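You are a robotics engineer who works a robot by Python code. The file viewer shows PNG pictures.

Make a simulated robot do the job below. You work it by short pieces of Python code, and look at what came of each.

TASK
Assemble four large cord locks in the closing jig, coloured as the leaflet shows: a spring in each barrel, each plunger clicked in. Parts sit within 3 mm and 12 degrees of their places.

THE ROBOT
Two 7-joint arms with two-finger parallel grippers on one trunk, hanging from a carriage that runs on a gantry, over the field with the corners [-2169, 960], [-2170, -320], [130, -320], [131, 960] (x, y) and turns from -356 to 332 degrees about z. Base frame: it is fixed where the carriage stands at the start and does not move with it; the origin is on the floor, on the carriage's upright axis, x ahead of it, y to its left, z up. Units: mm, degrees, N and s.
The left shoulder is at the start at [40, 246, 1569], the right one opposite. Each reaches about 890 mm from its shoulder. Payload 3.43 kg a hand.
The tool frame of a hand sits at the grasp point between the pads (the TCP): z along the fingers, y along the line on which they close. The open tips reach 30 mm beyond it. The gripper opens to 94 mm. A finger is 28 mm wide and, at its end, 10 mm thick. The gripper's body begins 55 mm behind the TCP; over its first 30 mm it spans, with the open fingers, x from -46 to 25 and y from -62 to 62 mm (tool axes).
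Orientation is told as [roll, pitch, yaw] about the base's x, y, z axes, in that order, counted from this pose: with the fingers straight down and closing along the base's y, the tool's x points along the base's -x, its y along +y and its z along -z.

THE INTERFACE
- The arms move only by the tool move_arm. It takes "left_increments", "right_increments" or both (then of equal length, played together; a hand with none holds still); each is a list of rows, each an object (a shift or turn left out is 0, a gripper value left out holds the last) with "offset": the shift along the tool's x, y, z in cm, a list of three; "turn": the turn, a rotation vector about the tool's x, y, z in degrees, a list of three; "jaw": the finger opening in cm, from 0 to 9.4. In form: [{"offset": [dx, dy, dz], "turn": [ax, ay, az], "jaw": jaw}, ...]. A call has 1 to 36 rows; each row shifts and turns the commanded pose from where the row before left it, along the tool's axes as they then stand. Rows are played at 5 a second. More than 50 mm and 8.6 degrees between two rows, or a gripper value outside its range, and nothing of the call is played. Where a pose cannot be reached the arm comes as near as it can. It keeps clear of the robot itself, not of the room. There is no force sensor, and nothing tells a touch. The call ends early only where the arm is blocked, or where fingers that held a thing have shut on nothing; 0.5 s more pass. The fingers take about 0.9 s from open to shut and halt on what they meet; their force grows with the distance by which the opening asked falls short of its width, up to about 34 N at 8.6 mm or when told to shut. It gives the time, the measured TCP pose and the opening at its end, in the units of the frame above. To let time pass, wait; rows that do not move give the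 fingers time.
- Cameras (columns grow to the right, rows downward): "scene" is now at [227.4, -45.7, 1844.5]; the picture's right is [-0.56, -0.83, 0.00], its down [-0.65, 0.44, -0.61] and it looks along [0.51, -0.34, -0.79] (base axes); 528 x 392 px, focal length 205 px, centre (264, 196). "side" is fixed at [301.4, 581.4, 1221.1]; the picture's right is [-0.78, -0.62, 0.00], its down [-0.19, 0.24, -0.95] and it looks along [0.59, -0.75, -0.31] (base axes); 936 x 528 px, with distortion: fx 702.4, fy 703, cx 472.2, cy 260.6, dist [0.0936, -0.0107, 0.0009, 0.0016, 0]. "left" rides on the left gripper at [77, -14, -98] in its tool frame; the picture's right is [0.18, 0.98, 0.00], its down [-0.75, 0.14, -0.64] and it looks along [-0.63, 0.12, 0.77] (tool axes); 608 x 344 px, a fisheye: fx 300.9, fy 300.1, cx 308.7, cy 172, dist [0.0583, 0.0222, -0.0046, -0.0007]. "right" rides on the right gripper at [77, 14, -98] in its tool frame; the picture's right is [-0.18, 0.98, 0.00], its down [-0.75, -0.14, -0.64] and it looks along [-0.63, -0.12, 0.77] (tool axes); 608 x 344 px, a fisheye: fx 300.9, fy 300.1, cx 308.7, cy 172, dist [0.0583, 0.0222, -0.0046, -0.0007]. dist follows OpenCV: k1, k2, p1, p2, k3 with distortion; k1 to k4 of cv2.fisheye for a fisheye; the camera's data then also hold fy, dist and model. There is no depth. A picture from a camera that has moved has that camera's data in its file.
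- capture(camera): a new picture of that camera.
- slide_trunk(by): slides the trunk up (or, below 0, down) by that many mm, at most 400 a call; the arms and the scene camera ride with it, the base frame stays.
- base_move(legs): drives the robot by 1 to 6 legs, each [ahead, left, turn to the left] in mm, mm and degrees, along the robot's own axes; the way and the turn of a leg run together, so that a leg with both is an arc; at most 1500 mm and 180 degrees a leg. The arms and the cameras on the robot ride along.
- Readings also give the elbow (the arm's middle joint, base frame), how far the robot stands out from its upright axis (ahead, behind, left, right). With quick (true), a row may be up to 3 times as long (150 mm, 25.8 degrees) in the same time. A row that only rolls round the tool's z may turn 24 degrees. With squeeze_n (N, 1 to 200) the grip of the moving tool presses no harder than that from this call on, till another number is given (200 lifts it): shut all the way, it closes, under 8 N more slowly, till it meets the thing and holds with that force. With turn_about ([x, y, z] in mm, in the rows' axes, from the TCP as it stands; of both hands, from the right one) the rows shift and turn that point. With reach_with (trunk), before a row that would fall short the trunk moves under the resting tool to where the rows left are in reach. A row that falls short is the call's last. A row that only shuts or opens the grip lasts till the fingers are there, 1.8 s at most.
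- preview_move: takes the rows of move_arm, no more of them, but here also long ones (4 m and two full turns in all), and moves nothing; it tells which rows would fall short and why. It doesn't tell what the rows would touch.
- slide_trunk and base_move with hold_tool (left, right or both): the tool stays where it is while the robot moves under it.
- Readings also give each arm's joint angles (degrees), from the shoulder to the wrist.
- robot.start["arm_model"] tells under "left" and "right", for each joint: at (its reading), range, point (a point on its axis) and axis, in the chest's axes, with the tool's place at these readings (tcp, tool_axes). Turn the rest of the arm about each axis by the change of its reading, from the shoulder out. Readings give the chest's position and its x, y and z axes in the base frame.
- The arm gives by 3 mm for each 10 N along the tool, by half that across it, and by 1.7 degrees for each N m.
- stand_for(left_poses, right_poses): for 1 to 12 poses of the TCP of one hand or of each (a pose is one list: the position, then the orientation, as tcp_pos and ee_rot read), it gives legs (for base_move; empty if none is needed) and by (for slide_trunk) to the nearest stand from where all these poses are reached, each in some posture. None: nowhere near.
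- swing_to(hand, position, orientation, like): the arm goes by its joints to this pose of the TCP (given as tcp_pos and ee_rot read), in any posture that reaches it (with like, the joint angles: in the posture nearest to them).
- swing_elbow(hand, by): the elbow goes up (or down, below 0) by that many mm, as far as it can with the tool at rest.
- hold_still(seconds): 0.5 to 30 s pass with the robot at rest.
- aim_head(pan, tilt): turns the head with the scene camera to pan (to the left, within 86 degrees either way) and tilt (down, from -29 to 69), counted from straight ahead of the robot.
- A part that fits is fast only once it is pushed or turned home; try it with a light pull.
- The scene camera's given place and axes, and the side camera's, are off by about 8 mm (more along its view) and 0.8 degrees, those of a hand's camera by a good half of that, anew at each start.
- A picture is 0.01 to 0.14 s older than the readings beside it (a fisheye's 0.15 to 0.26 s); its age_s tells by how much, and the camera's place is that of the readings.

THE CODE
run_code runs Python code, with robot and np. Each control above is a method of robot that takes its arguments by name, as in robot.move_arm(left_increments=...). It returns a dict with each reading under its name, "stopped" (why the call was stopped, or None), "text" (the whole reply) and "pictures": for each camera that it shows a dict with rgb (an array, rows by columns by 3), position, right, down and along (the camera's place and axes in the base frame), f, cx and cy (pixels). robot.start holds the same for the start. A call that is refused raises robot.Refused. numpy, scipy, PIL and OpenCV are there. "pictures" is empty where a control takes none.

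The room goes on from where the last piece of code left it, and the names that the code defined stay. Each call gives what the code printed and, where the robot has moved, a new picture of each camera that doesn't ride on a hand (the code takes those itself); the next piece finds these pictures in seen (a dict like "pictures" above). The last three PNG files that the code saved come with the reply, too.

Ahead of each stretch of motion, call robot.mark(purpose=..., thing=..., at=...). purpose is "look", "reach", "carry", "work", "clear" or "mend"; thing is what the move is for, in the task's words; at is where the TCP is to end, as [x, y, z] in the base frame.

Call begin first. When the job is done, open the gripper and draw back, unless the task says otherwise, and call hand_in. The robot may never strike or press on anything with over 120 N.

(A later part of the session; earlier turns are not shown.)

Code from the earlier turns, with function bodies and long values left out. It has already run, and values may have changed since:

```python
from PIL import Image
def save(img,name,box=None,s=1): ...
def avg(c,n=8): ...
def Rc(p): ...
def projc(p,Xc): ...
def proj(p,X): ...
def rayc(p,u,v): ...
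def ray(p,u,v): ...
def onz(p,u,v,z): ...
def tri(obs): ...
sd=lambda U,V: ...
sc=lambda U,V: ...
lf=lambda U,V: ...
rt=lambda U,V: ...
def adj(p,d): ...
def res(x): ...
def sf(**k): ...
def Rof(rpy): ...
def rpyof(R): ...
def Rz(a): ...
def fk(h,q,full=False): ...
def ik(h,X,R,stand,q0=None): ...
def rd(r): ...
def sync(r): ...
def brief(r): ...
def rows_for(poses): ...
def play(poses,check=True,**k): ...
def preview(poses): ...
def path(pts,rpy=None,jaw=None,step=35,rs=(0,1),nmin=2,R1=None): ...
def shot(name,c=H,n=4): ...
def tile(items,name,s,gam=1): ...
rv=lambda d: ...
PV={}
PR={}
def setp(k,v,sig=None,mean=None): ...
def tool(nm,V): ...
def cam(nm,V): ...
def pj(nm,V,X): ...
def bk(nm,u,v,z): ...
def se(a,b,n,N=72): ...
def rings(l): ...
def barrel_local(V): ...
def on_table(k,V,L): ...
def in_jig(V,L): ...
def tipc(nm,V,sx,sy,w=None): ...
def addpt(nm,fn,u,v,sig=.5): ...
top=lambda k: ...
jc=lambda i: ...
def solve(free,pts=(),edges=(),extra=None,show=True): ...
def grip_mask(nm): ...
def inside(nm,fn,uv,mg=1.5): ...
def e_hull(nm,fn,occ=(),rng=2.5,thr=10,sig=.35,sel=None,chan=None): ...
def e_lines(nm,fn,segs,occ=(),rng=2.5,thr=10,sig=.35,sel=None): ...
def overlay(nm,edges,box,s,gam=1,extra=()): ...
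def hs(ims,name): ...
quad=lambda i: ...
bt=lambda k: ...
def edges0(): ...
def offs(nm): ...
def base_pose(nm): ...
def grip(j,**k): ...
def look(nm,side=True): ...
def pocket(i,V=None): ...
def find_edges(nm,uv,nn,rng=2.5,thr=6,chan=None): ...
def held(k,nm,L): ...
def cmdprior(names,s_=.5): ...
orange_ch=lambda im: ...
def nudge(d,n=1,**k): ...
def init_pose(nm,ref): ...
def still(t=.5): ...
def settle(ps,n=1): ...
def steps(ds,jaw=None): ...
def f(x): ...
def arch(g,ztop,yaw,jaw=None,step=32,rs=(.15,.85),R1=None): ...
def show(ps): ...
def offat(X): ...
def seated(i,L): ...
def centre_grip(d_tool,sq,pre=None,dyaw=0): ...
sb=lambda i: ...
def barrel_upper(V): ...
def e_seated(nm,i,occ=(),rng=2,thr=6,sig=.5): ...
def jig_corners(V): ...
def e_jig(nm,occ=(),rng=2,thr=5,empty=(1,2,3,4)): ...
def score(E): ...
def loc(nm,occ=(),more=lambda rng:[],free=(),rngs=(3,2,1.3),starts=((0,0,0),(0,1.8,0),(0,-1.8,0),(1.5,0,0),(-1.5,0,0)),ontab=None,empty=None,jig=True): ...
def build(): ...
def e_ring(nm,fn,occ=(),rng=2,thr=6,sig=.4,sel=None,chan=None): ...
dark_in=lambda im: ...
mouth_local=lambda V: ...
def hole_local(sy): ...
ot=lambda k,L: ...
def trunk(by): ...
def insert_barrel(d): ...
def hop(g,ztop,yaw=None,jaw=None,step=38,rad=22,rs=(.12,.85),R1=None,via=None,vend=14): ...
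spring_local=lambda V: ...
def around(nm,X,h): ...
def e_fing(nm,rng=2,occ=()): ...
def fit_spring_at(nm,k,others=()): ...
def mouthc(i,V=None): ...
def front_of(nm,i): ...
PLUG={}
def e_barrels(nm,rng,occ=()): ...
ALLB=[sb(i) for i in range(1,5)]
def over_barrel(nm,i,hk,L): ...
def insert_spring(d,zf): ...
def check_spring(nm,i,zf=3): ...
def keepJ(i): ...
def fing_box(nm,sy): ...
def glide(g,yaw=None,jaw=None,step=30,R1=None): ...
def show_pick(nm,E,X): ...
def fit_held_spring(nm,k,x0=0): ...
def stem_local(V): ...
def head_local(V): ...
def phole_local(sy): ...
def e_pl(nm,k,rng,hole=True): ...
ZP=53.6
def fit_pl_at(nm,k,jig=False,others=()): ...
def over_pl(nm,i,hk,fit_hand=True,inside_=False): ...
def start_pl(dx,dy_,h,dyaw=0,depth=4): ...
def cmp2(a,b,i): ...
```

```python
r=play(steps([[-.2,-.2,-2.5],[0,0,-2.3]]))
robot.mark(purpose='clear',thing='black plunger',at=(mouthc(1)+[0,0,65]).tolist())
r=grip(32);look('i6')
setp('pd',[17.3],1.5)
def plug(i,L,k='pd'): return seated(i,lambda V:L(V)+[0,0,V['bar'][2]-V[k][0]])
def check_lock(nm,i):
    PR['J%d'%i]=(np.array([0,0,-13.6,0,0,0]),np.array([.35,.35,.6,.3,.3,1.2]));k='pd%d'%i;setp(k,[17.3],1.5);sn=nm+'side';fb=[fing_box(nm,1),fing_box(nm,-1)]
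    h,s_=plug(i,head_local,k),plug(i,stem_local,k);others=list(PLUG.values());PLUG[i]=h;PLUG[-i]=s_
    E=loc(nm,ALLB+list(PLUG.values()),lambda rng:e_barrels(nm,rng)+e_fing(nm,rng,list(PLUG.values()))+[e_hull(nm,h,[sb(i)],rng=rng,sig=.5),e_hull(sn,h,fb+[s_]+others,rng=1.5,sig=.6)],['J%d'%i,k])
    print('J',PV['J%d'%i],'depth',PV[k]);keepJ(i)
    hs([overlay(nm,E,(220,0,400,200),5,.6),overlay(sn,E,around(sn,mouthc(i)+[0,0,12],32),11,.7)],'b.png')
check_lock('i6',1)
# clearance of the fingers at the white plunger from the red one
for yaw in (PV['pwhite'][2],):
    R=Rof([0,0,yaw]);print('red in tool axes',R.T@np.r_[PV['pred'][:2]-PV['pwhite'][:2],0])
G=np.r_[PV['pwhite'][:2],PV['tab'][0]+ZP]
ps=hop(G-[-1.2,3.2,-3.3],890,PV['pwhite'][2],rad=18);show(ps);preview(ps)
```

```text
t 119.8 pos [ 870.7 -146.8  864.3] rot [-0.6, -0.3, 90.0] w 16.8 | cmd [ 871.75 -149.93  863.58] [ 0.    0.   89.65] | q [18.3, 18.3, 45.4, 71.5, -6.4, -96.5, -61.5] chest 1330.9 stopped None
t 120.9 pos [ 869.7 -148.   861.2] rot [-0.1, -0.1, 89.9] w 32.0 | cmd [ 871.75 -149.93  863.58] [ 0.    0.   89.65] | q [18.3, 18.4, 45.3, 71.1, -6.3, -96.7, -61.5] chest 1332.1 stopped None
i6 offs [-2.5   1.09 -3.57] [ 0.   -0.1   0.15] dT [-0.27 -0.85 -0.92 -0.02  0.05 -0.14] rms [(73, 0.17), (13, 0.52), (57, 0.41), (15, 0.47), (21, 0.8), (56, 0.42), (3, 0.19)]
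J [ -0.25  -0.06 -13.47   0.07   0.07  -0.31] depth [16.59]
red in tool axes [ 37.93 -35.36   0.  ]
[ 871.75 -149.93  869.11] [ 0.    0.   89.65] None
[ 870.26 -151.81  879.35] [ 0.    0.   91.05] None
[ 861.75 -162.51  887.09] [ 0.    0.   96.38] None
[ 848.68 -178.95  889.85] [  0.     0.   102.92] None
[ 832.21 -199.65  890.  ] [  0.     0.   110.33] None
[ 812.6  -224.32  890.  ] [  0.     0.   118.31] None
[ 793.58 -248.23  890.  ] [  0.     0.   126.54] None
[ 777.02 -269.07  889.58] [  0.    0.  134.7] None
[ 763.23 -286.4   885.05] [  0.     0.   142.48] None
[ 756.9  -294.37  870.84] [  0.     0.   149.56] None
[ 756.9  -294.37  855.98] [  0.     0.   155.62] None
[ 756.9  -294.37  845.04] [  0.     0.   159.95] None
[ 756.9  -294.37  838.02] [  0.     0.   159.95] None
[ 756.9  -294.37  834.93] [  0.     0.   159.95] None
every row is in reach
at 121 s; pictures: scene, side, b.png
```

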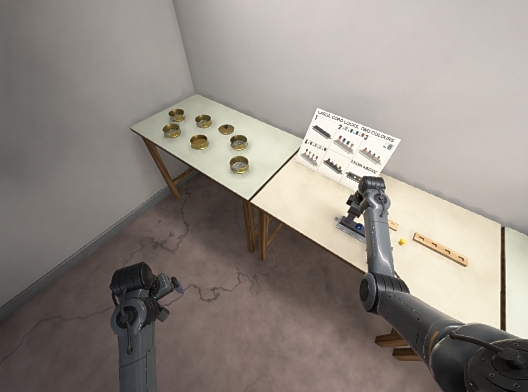

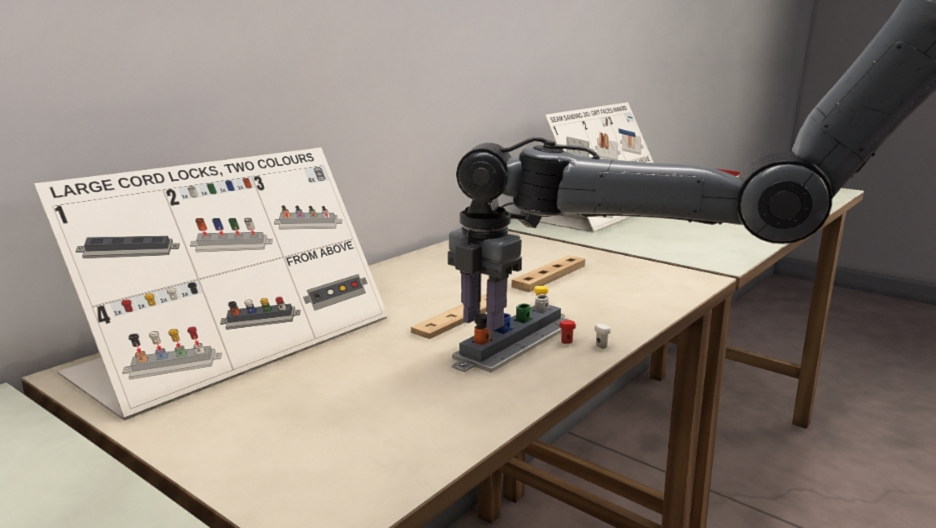

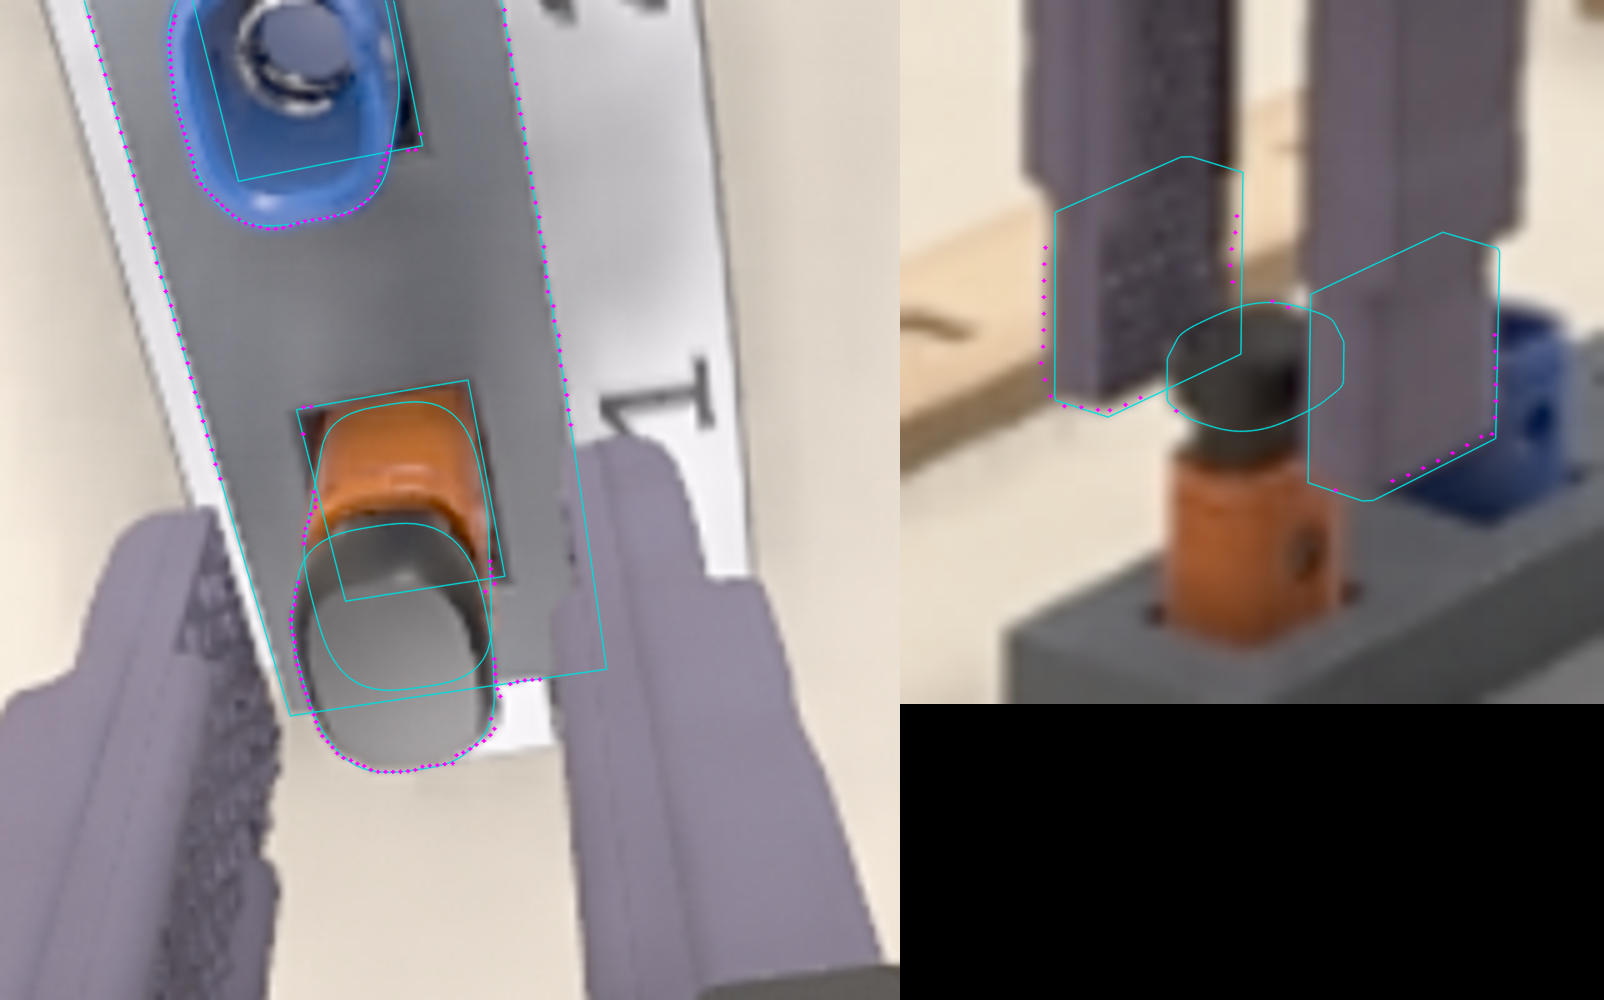

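```python
robot.mark(purpose='reach',thing='white plunger',at=G.tolist())
ps=hop(G-[-1.2,3.2,-3.3],892,PV['pwhite'][2],rad=18,rs=(.12,.76),jaw=35)
r=play(settle(ps,2));look('j0')
E,t,dy=fit_pl_at('j0','pwhite',others=['pred']);show_pick('j0',E,G-[0,0,28])
```

```text
t 124.6 pos [ 755.9 -292.9  832.5] rot [-0.2, -0.1, 159.8] w 34.7 | cmd [ 756.9  -294.37  834.93] [  0.     0.   159.95] | q [6.5, -1.9, 72.7, 98.7, -37.0, -101.0, -125.6] chest 1332.5 stopped None
j0 offs [ 0.75  1.56 -3.48] [ 0.21 -0.08 -0.19] dT [ 1.01 -0.11 -0.22  0.03 -0.09 -0.06] rms [(71, 0.34), (22, 0.55), (80, 0.16), (32, 0.43), (19, 0.27), (24, 0.35), (11, 0.7), (22, 0.33), (17, 0.19)]
foot in tool [-2.19 -0.7  53.43] dyaw 2.5588907332011104 [ 755.91 -291.19  162.33]
at 125 s; pictures: scene, side, a.png
```

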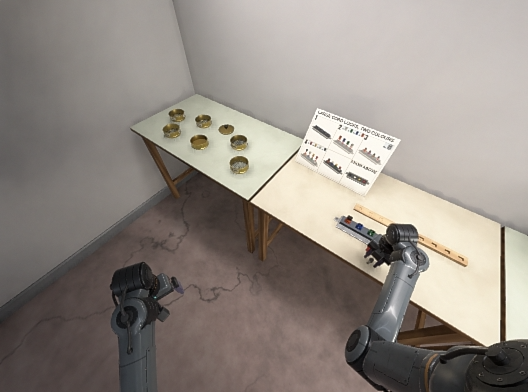

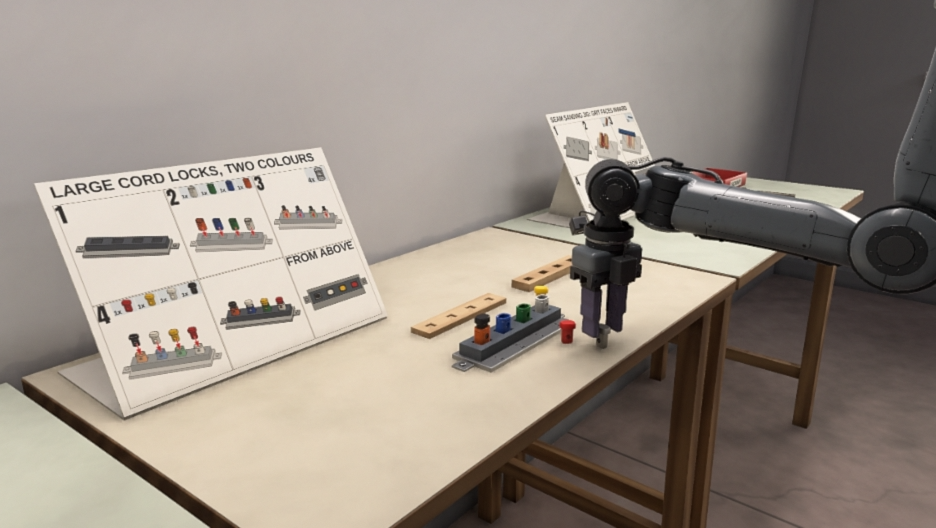

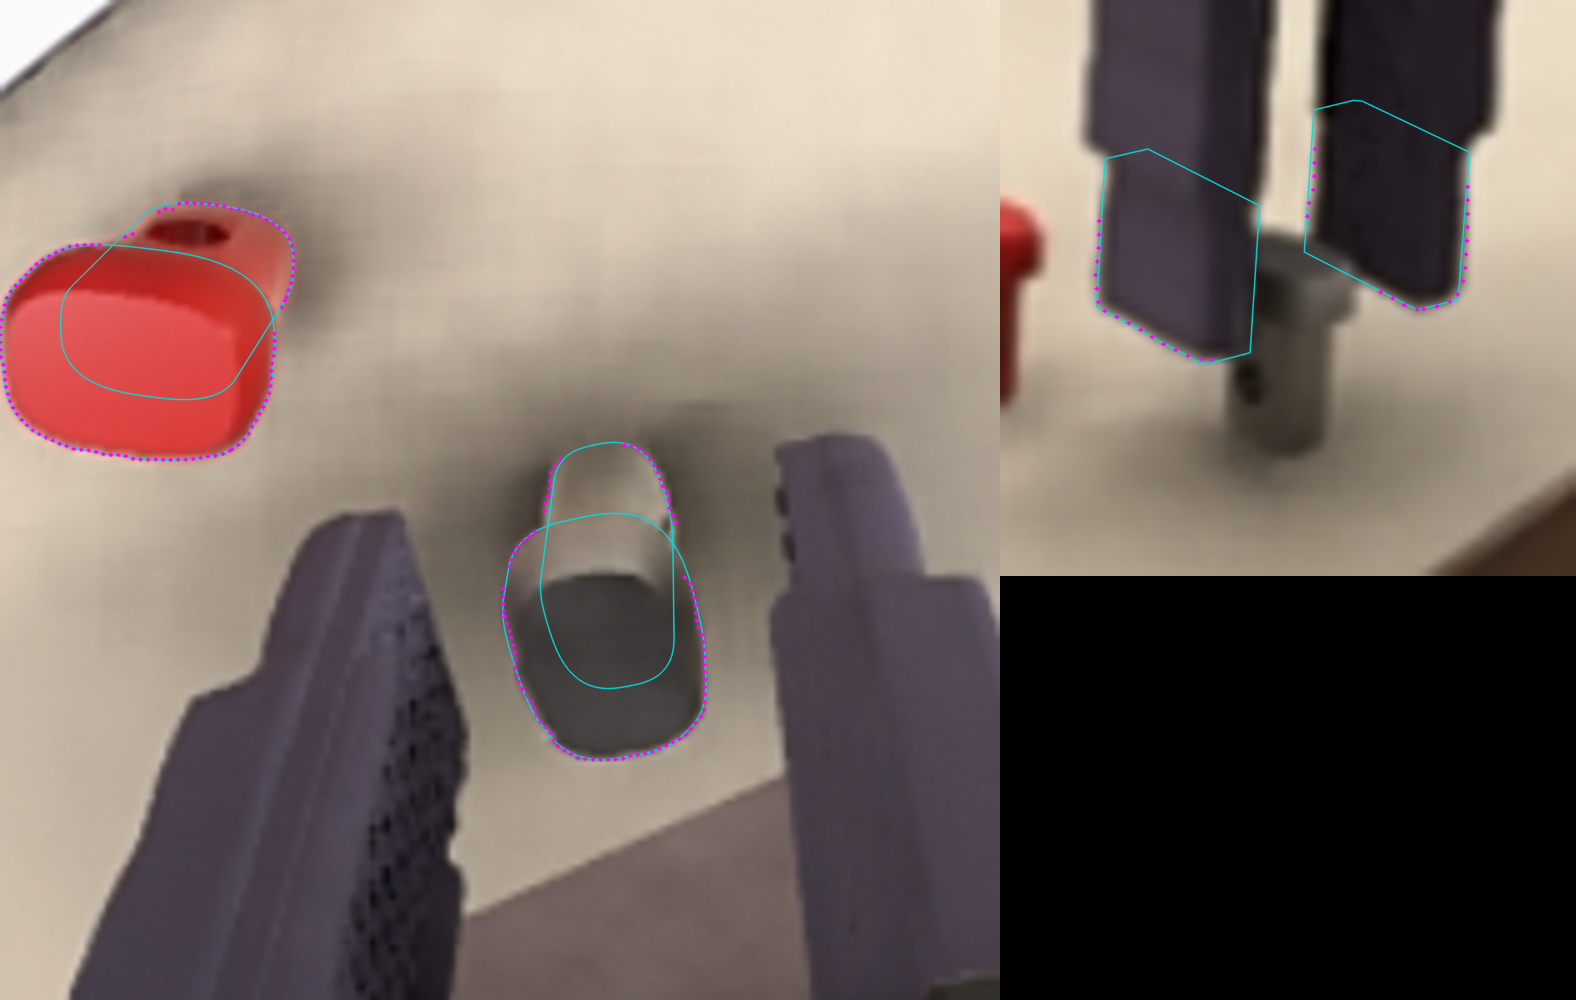

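```python
r=centre_grip([t[0],t[1],t[2]-ZP],200,dyaw=2);assert 15<r['right_gripper_width']<19
setp('hp2',[0,0,ZP,0,0,0],[1,.3,.7,.8,1.2,.5])
G=mouthc(2)+[0,0,ZP+5]
robot.mark(purpose='carry',thing='white plunger',at=(G-[0,0,5]).tolist())
ps=hop(G-[-1.2,2.3,-2.8],908,89.7,rad=15,rs=(.15,.82));preview(ps)
r=play(settle(ps,3));look('j1')
d=over_pl('j1',2,'hp2')
ring=lambda i,z:seated(i,rings([(6,6,2,z)]))(PV)
hs([overlay('j1',[],(250,0,320,40),11,.55),overlay('j1',[],(250,0,320,40),11,.55,extra=[ring(3,3),ring(3,19)])],'b.png')
```

```text
t 125.5 pos [ 754. -291.  832.] rot [-0.2, -0.1, 162.0] w 16.8 | cmd [ 755.08 -292.96  835.1 ] [  0.     0.   161.95] | q [6.6, -2.4, 72.7, 99.0, -37.9, -101.1, -127.0] chest 1332.5 stopped None
every row is in reach
t 129.4 pos [ 868.7 -198.6  885. ] rot [0.2, -0.2, 89.9] w 16.8 | cmd [ 872.37 -200.6   886.95] [ 0.   0.  89.7] | q [15.4, 17.4, 52.1, 78.6, -8.1, -101.9, -65.9] chest 1332.5 stopped None
j1 offs [-1.78  2.46 -3.3 ] [0.12 0.19 0.21] dT [ 0.78  0.18 -1.19 -0.04  0.02 -0.01] rms [(71, 0.27), (8, 0.24), (14, 0.44), (40, 0.23), (14, 0.24), (14, 0.51), (15, 0.18), (19, 0.57), (22, 0.4), (11, 0.41)]
held [ 1.24 -0.13 53.64  0.77 -0.28  0.02] J [  0.27   0.41 -13.59  -0.15   0.1   -0.52] foot - mouth [-0.96 -0.93  4.4 ] foot - pocket [-0.63 -0.43 26.64] rpy [ 0.19 -0.12 89.91]
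at 129 s; pictures: scene, side, a.png, b.png
```

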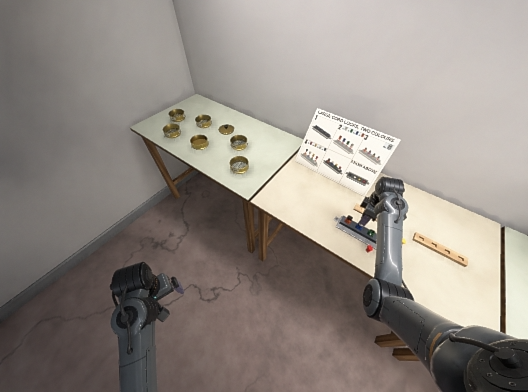

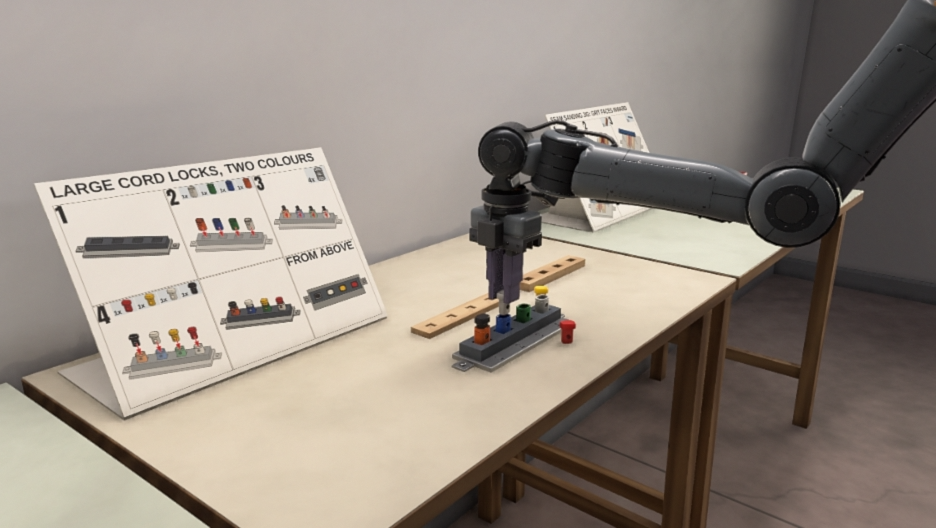

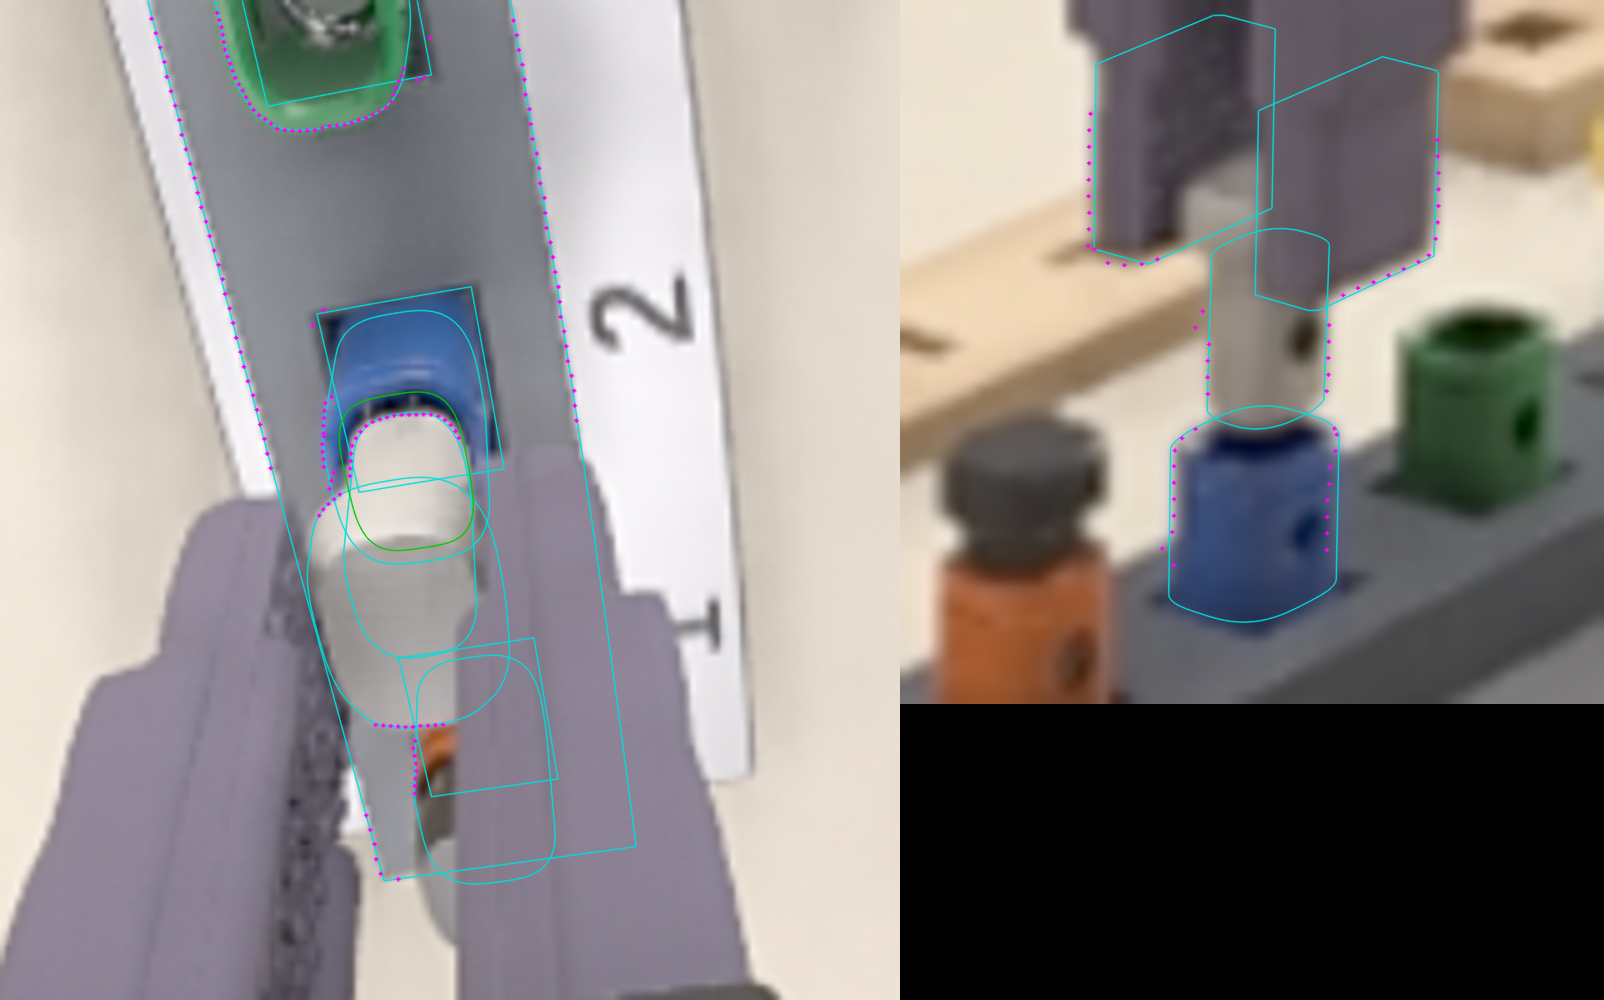

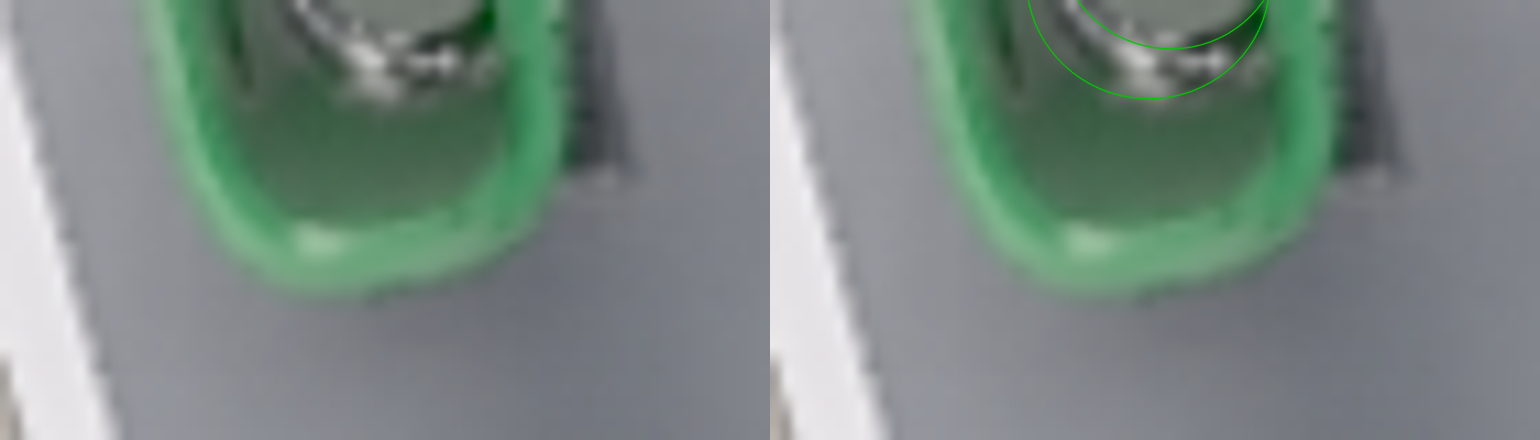

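```python
r=start_pl(.55,.6,4.4);look('j2');d=over_pl('j2',2,'hp2',False,True)
dp=held('hp2','j2',[0,0,0])(PV)-pocket(2)
def press(i,d,dp,give=8):
    rest=17.3+d[2]+give
    return play(settle(steps([[-.6*dp[0],-.6*dp[1],-.1*rest]]+[[0,0,-f*rest] for f in (.17,.18,.17,.15,.13,.1)]),1))
if d[2]<-2.7:
    robot.mark(purpose='work',thing='white plunger',at=(mouthc(2)+[0,0,ZP-17]).tolist())
    r=press(2,d,dp);look('j3');d=over_pl('j3',2,'hp2',False,True)
```

```text
t 131.0 pos [ 871.9 -197.   877.5] rot [0.2, -0.2, 89.9] w 16.8 | cmd [ 872.92 -200.    878.55] [ 0.   0.  89.7] | q [15.4, 17.7, 52.0, 77.1, -8.1, -100.5, -65.8] chest 1332.5 stopped None
j2 offs [-0.44  2.2  -1.96] [0.13 0.1  0.21] dT [ 0.51 -0.41 -0.13 -0.01 -0.07  0.  ] rms [(75, 0.22), (9, 0.53), (10, 0.63), (42, 0.34), (14, 0.34), (14, 0.31), (15, 0.24), (17, 0.65)]
held [ 1.24 -0.13 53.64  0.77 -0.28  0.02] J [  0.22   0.4  -13.58  -0.16   0.09  -0.5 ] foot - mouth [ 1.05 -0.58 -2.66] foot - pocket [ 1.33 -0.08 19.59] rpy [ 0.1  -0.13 89.91]
at 131 s; pictures: scene, side, a.png, b.png
```

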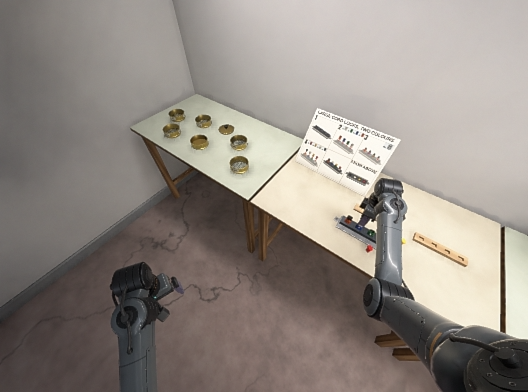

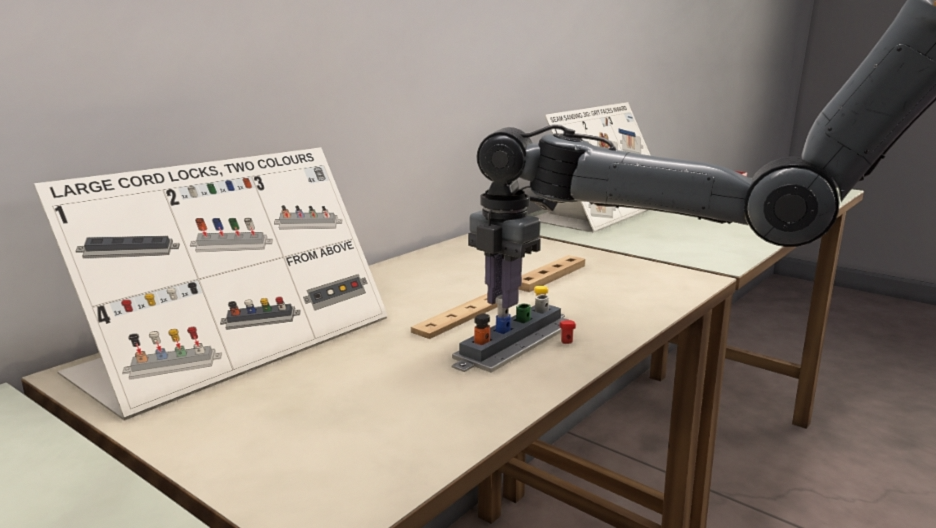

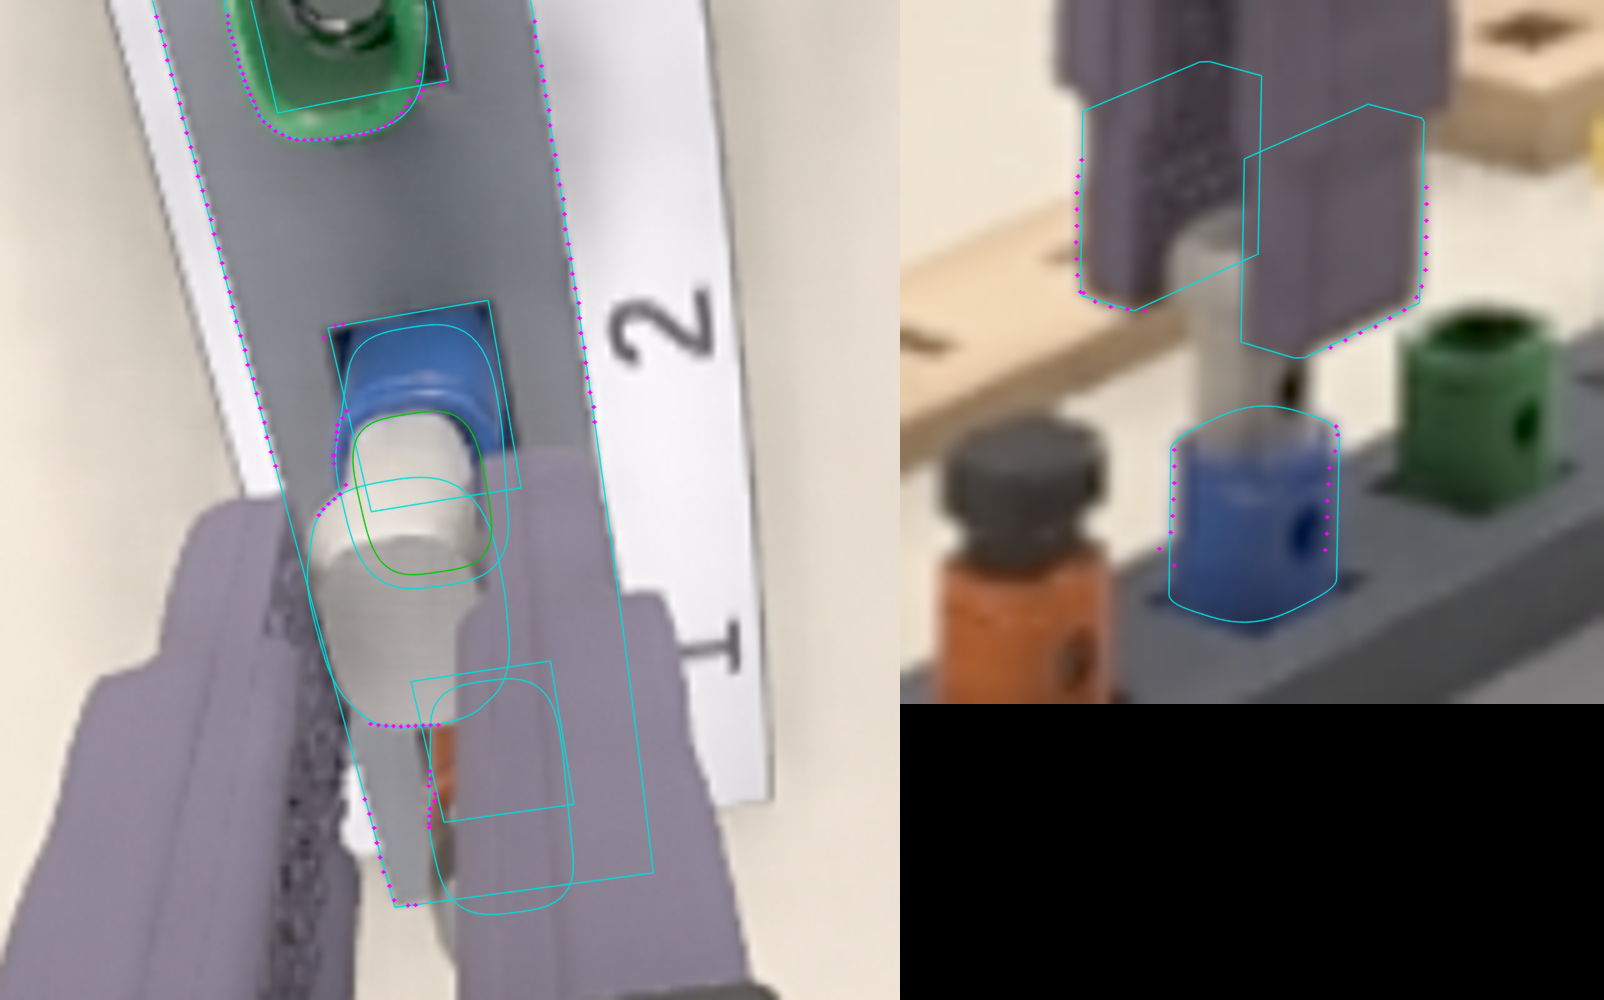

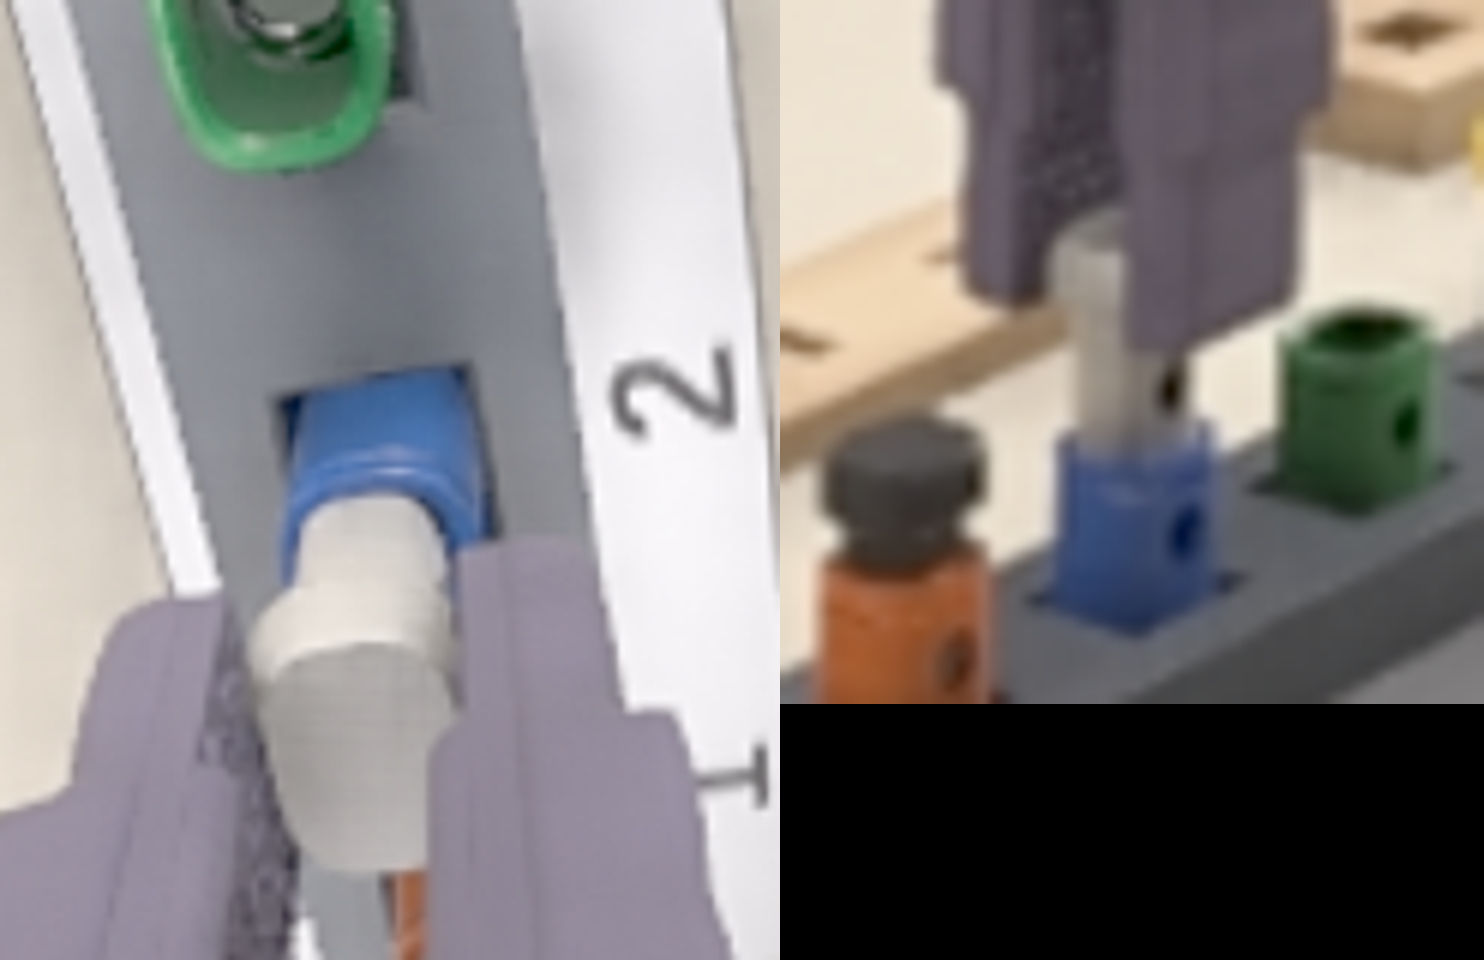

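```python
robot.mark(purpose='work',thing='white plunger',at=(mouthc(2)+[0,0,ZP-17]).tolist())
r=press(2,d,dp,7.5);look('j3');d=over_pl('j3',2,'hp2',False,True)
def pull(dp): return play(settle(steps([[-.4*dp[0],-.4*dp[1],4],[0,0,4],[0,0,3],[0,0,2]]),2))
if d[2]<-16:
    dp=held('hp2','j3',[0,0,0])(PV)-pocket(2)
    r=pull(dp);look('j4');d=over_pl('j4',2,'hp2',False,True);cmp2('j3','j4',2)
```

```text
t 132.6 pos [ 872.7 -197.6  863. ] rot [0.2, -0.2, 89.9] w 16.8 | cmd [ 872.12 -199.95  856.42] [ 0.   0.  89.7] | q [15.0, 17.5, 51.9, 75.1, -8.1, -98.3, -65.6] chest 1332.4 stopped None
j3 offs [0.2  2.39 5.15] [0.1  0.23 0.14] dT [ 0.11  0.23 -1.12 -0.04  0.07 -0.03] rms [(73, 0.21), (12, 0.39), (3, 0.69), (51, 0.32), (13, 0.55), (14, 0.4), (15, 0.19), (13, 0.58)]
held [ 1.24 -0.13 53.64  0.77 -0.28  0.02] J [  0.17   0.44 -13.59  -0.2    0.06  -0.69] foot - mouth [  0.85  -0.44 -17.69] foot - pocket [1.06 0.14 4.55] rpy [ 0.23 -0.1  89.84]
t 133.9 pos [ 869.3 -197.6  868.9] rot [-0.2, -0.3, 90.0] w 16.8 | cmd [ 871.69 -200.01  869.42] [ 0.   0.  89.7] | q [14.9, 17.3, 52.1, 76.4, -8.3, -98.9, -65.6] chest 1332.1 stopped None
j4 offs [-0.42  2.17 -3.26] [ 0.19 -0.12  0.24] dT [ 0.91 -0.51 -1.63 -0.06  0.03 -0.08] rms [(68, 0.14), (11, 0.45), (7, 0.35), (48, 0.37), (11, 0.26), (15, 0.45), (15, 0.2), (16, 0.52)]
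held [ 1.24 -0.13 53.64  0.77 -0.28  0.02] J [  0.19   0.31 -13.57  -0.13   0.05  -0.56] foot - mouth [  0.12  -0.46 -13.11] foot - pocket [ 0.34 -0.06  9.15] rpy [-0.12 -0.19 89.94]
at 134 s; pictures: scene, side, a.png, b.png
```

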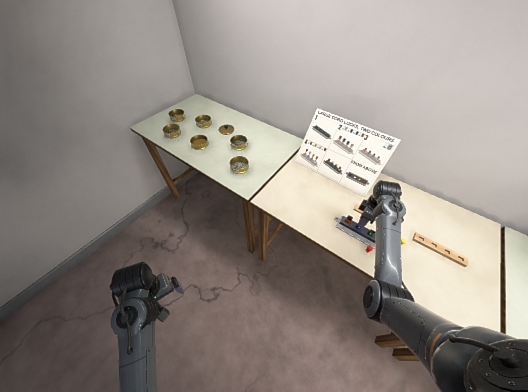

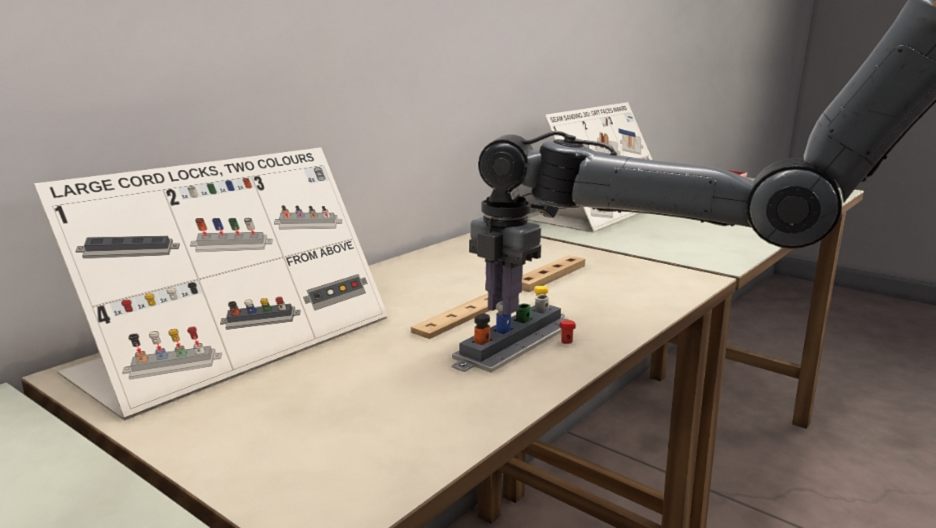

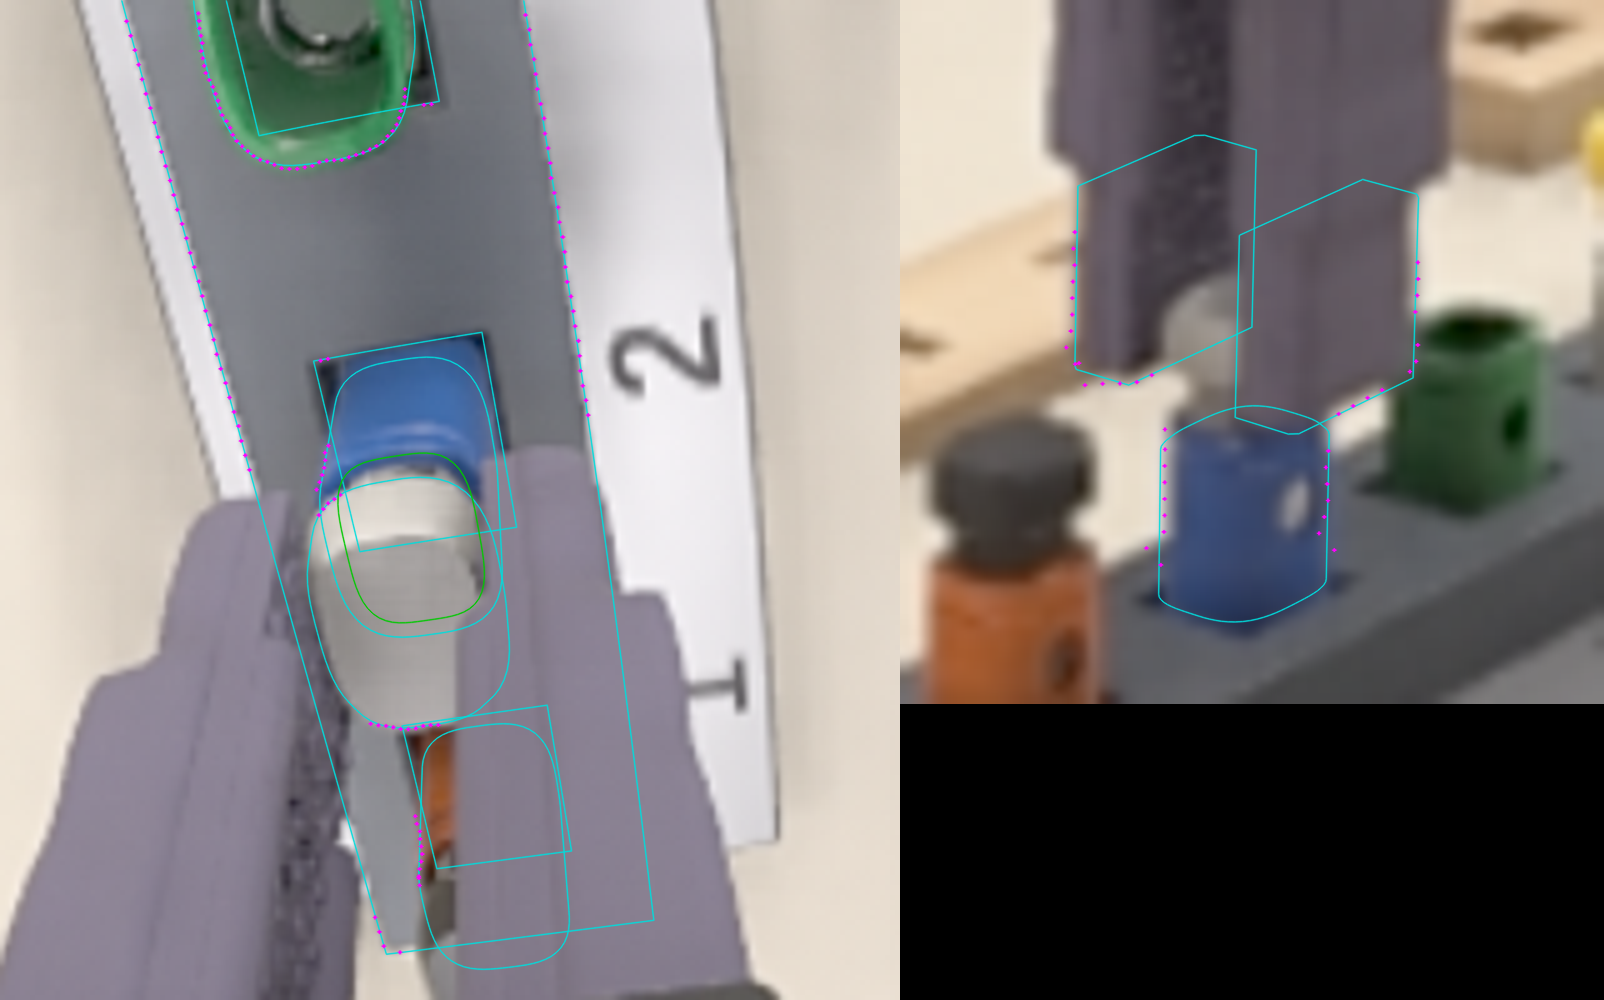

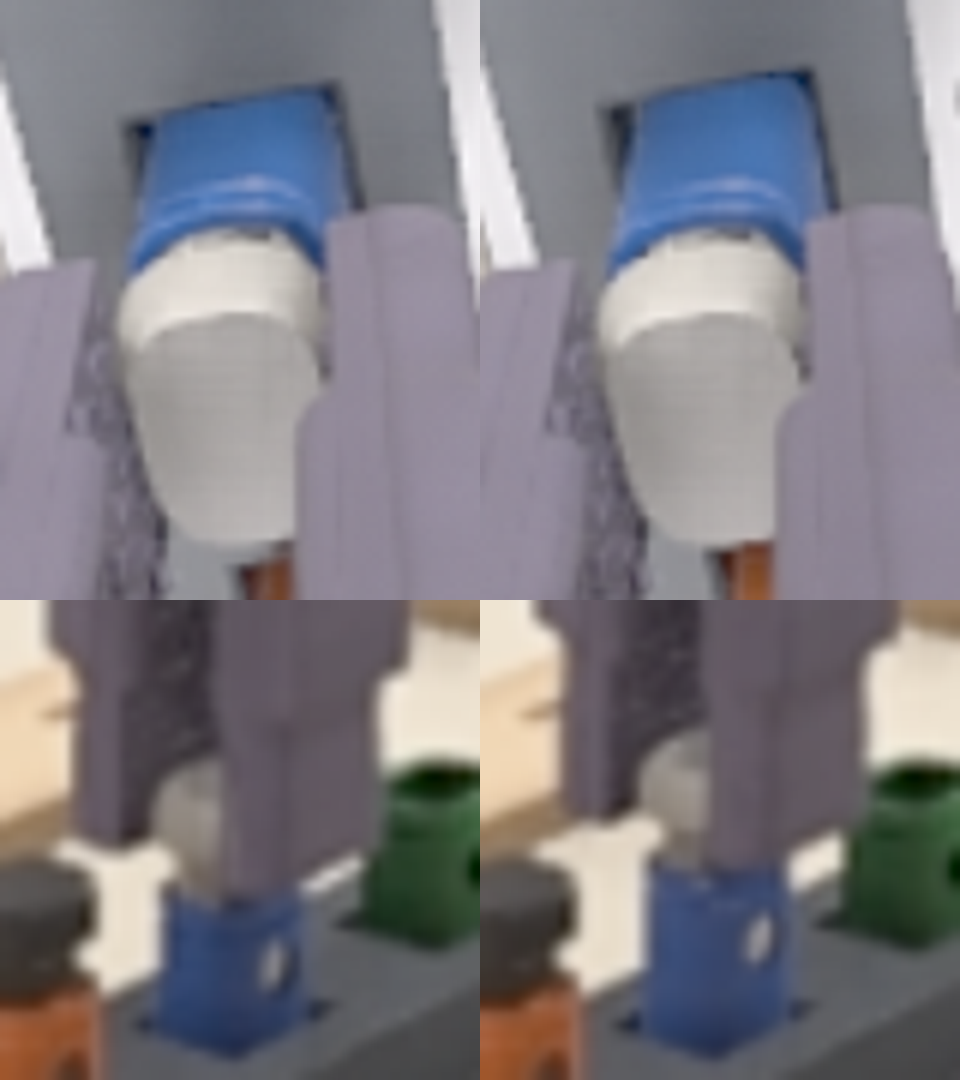

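```python
r=play(steps([[0,0,-3],[0,0,-2.3]]))
robot.mark(purpose='clear',thing='white plunger',at=(mouthc(2)+[0,0,65]).tolist())
r=grip(32);assert r['right_gripper_width']>28;look('j5');check_lock('j5',2)
G=np.r_[PV['pyellow'][:2],PV['tab'][0]+ZP]
robot.mark(purpose='reach',thing='yellow plunger',at=G.tolist())
ps=hop(G-[-.5,2.4,-3.5],892,PV['pyellow'][2],rad=18,rs=(.14,.76),jaw=35)
r=play(settle(ps,2));look('k0')
E,t,dy=fit_pl_at('k0','pyellow');show_pick('k0',E,G-[0,0,28])
```

```text
t 134.6 pos [ 870.9 -198.   863.1] rot [-0.2, -0.4, 89.9] w 16.8 | cmd [ 871.69 -200.01  864.12] [ 0.   0.  89.7] | q [14.8, 17.2, 52.2, 75.9, -8.3, -98.3, -65.6] chest 1332.2 stopped None
t 135.6 pos [ 869.1 -197.8  862.8] rot [0.0, -0.2, 89.9] w 31.7 | cmd [ 871.69 -200.01  864.12] [ 0.   0.  89.7] | q [14.7, 17.2, 52.0, 75.9, -8.3, -98.4, -65.5] chest 1332.0 stopped None
j5 offs [-1.49  1.38 -2.96] [0.29 0.06 0.31] dT [ 0.6  -1.09 -1.69  0.14  0.06  0.1 ] rms [(98, 0.23), (20, 0.7), (9, 0.29), (52, 0.33), (15, 0.33), (20, 0.5), (43, 0.38), (5, 0.18)]
J [ -0.23  -0.01 -13.51   0.03  -0.06  -0.57] depth [16.77]
t 138.9 pos [ 918.6 -374.1  833.2] rot [-0.1, 0.0, 42.4] w 34.9 | cmd [ 920.2  -376.48  835.13] [ 0.    0.   42.23] | q [9.4, 25.3, 68.3, 64.8, 6.0, -91.5, -48.5] chest 1332.0 stopped None
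k0 offs [-0.81  3.77 -3.11] [-0.09 -0.15  0.14] dT [ 0.87  0.87 -0.81 -0.03 -0.07  0.01] rms [(77, 0.22), (29, 0.5), (18, 0.39), (10, 0.15), (5, 0.62), (10, 0.19), (8, 0.23)]
foot in tool [ 0.64 -1.54 53.99] dyaw -0.2706190157732138 [ 920.09 -374.35   42.1 ]
at 139 s; pictures: scene, side, b.png, a.png
```

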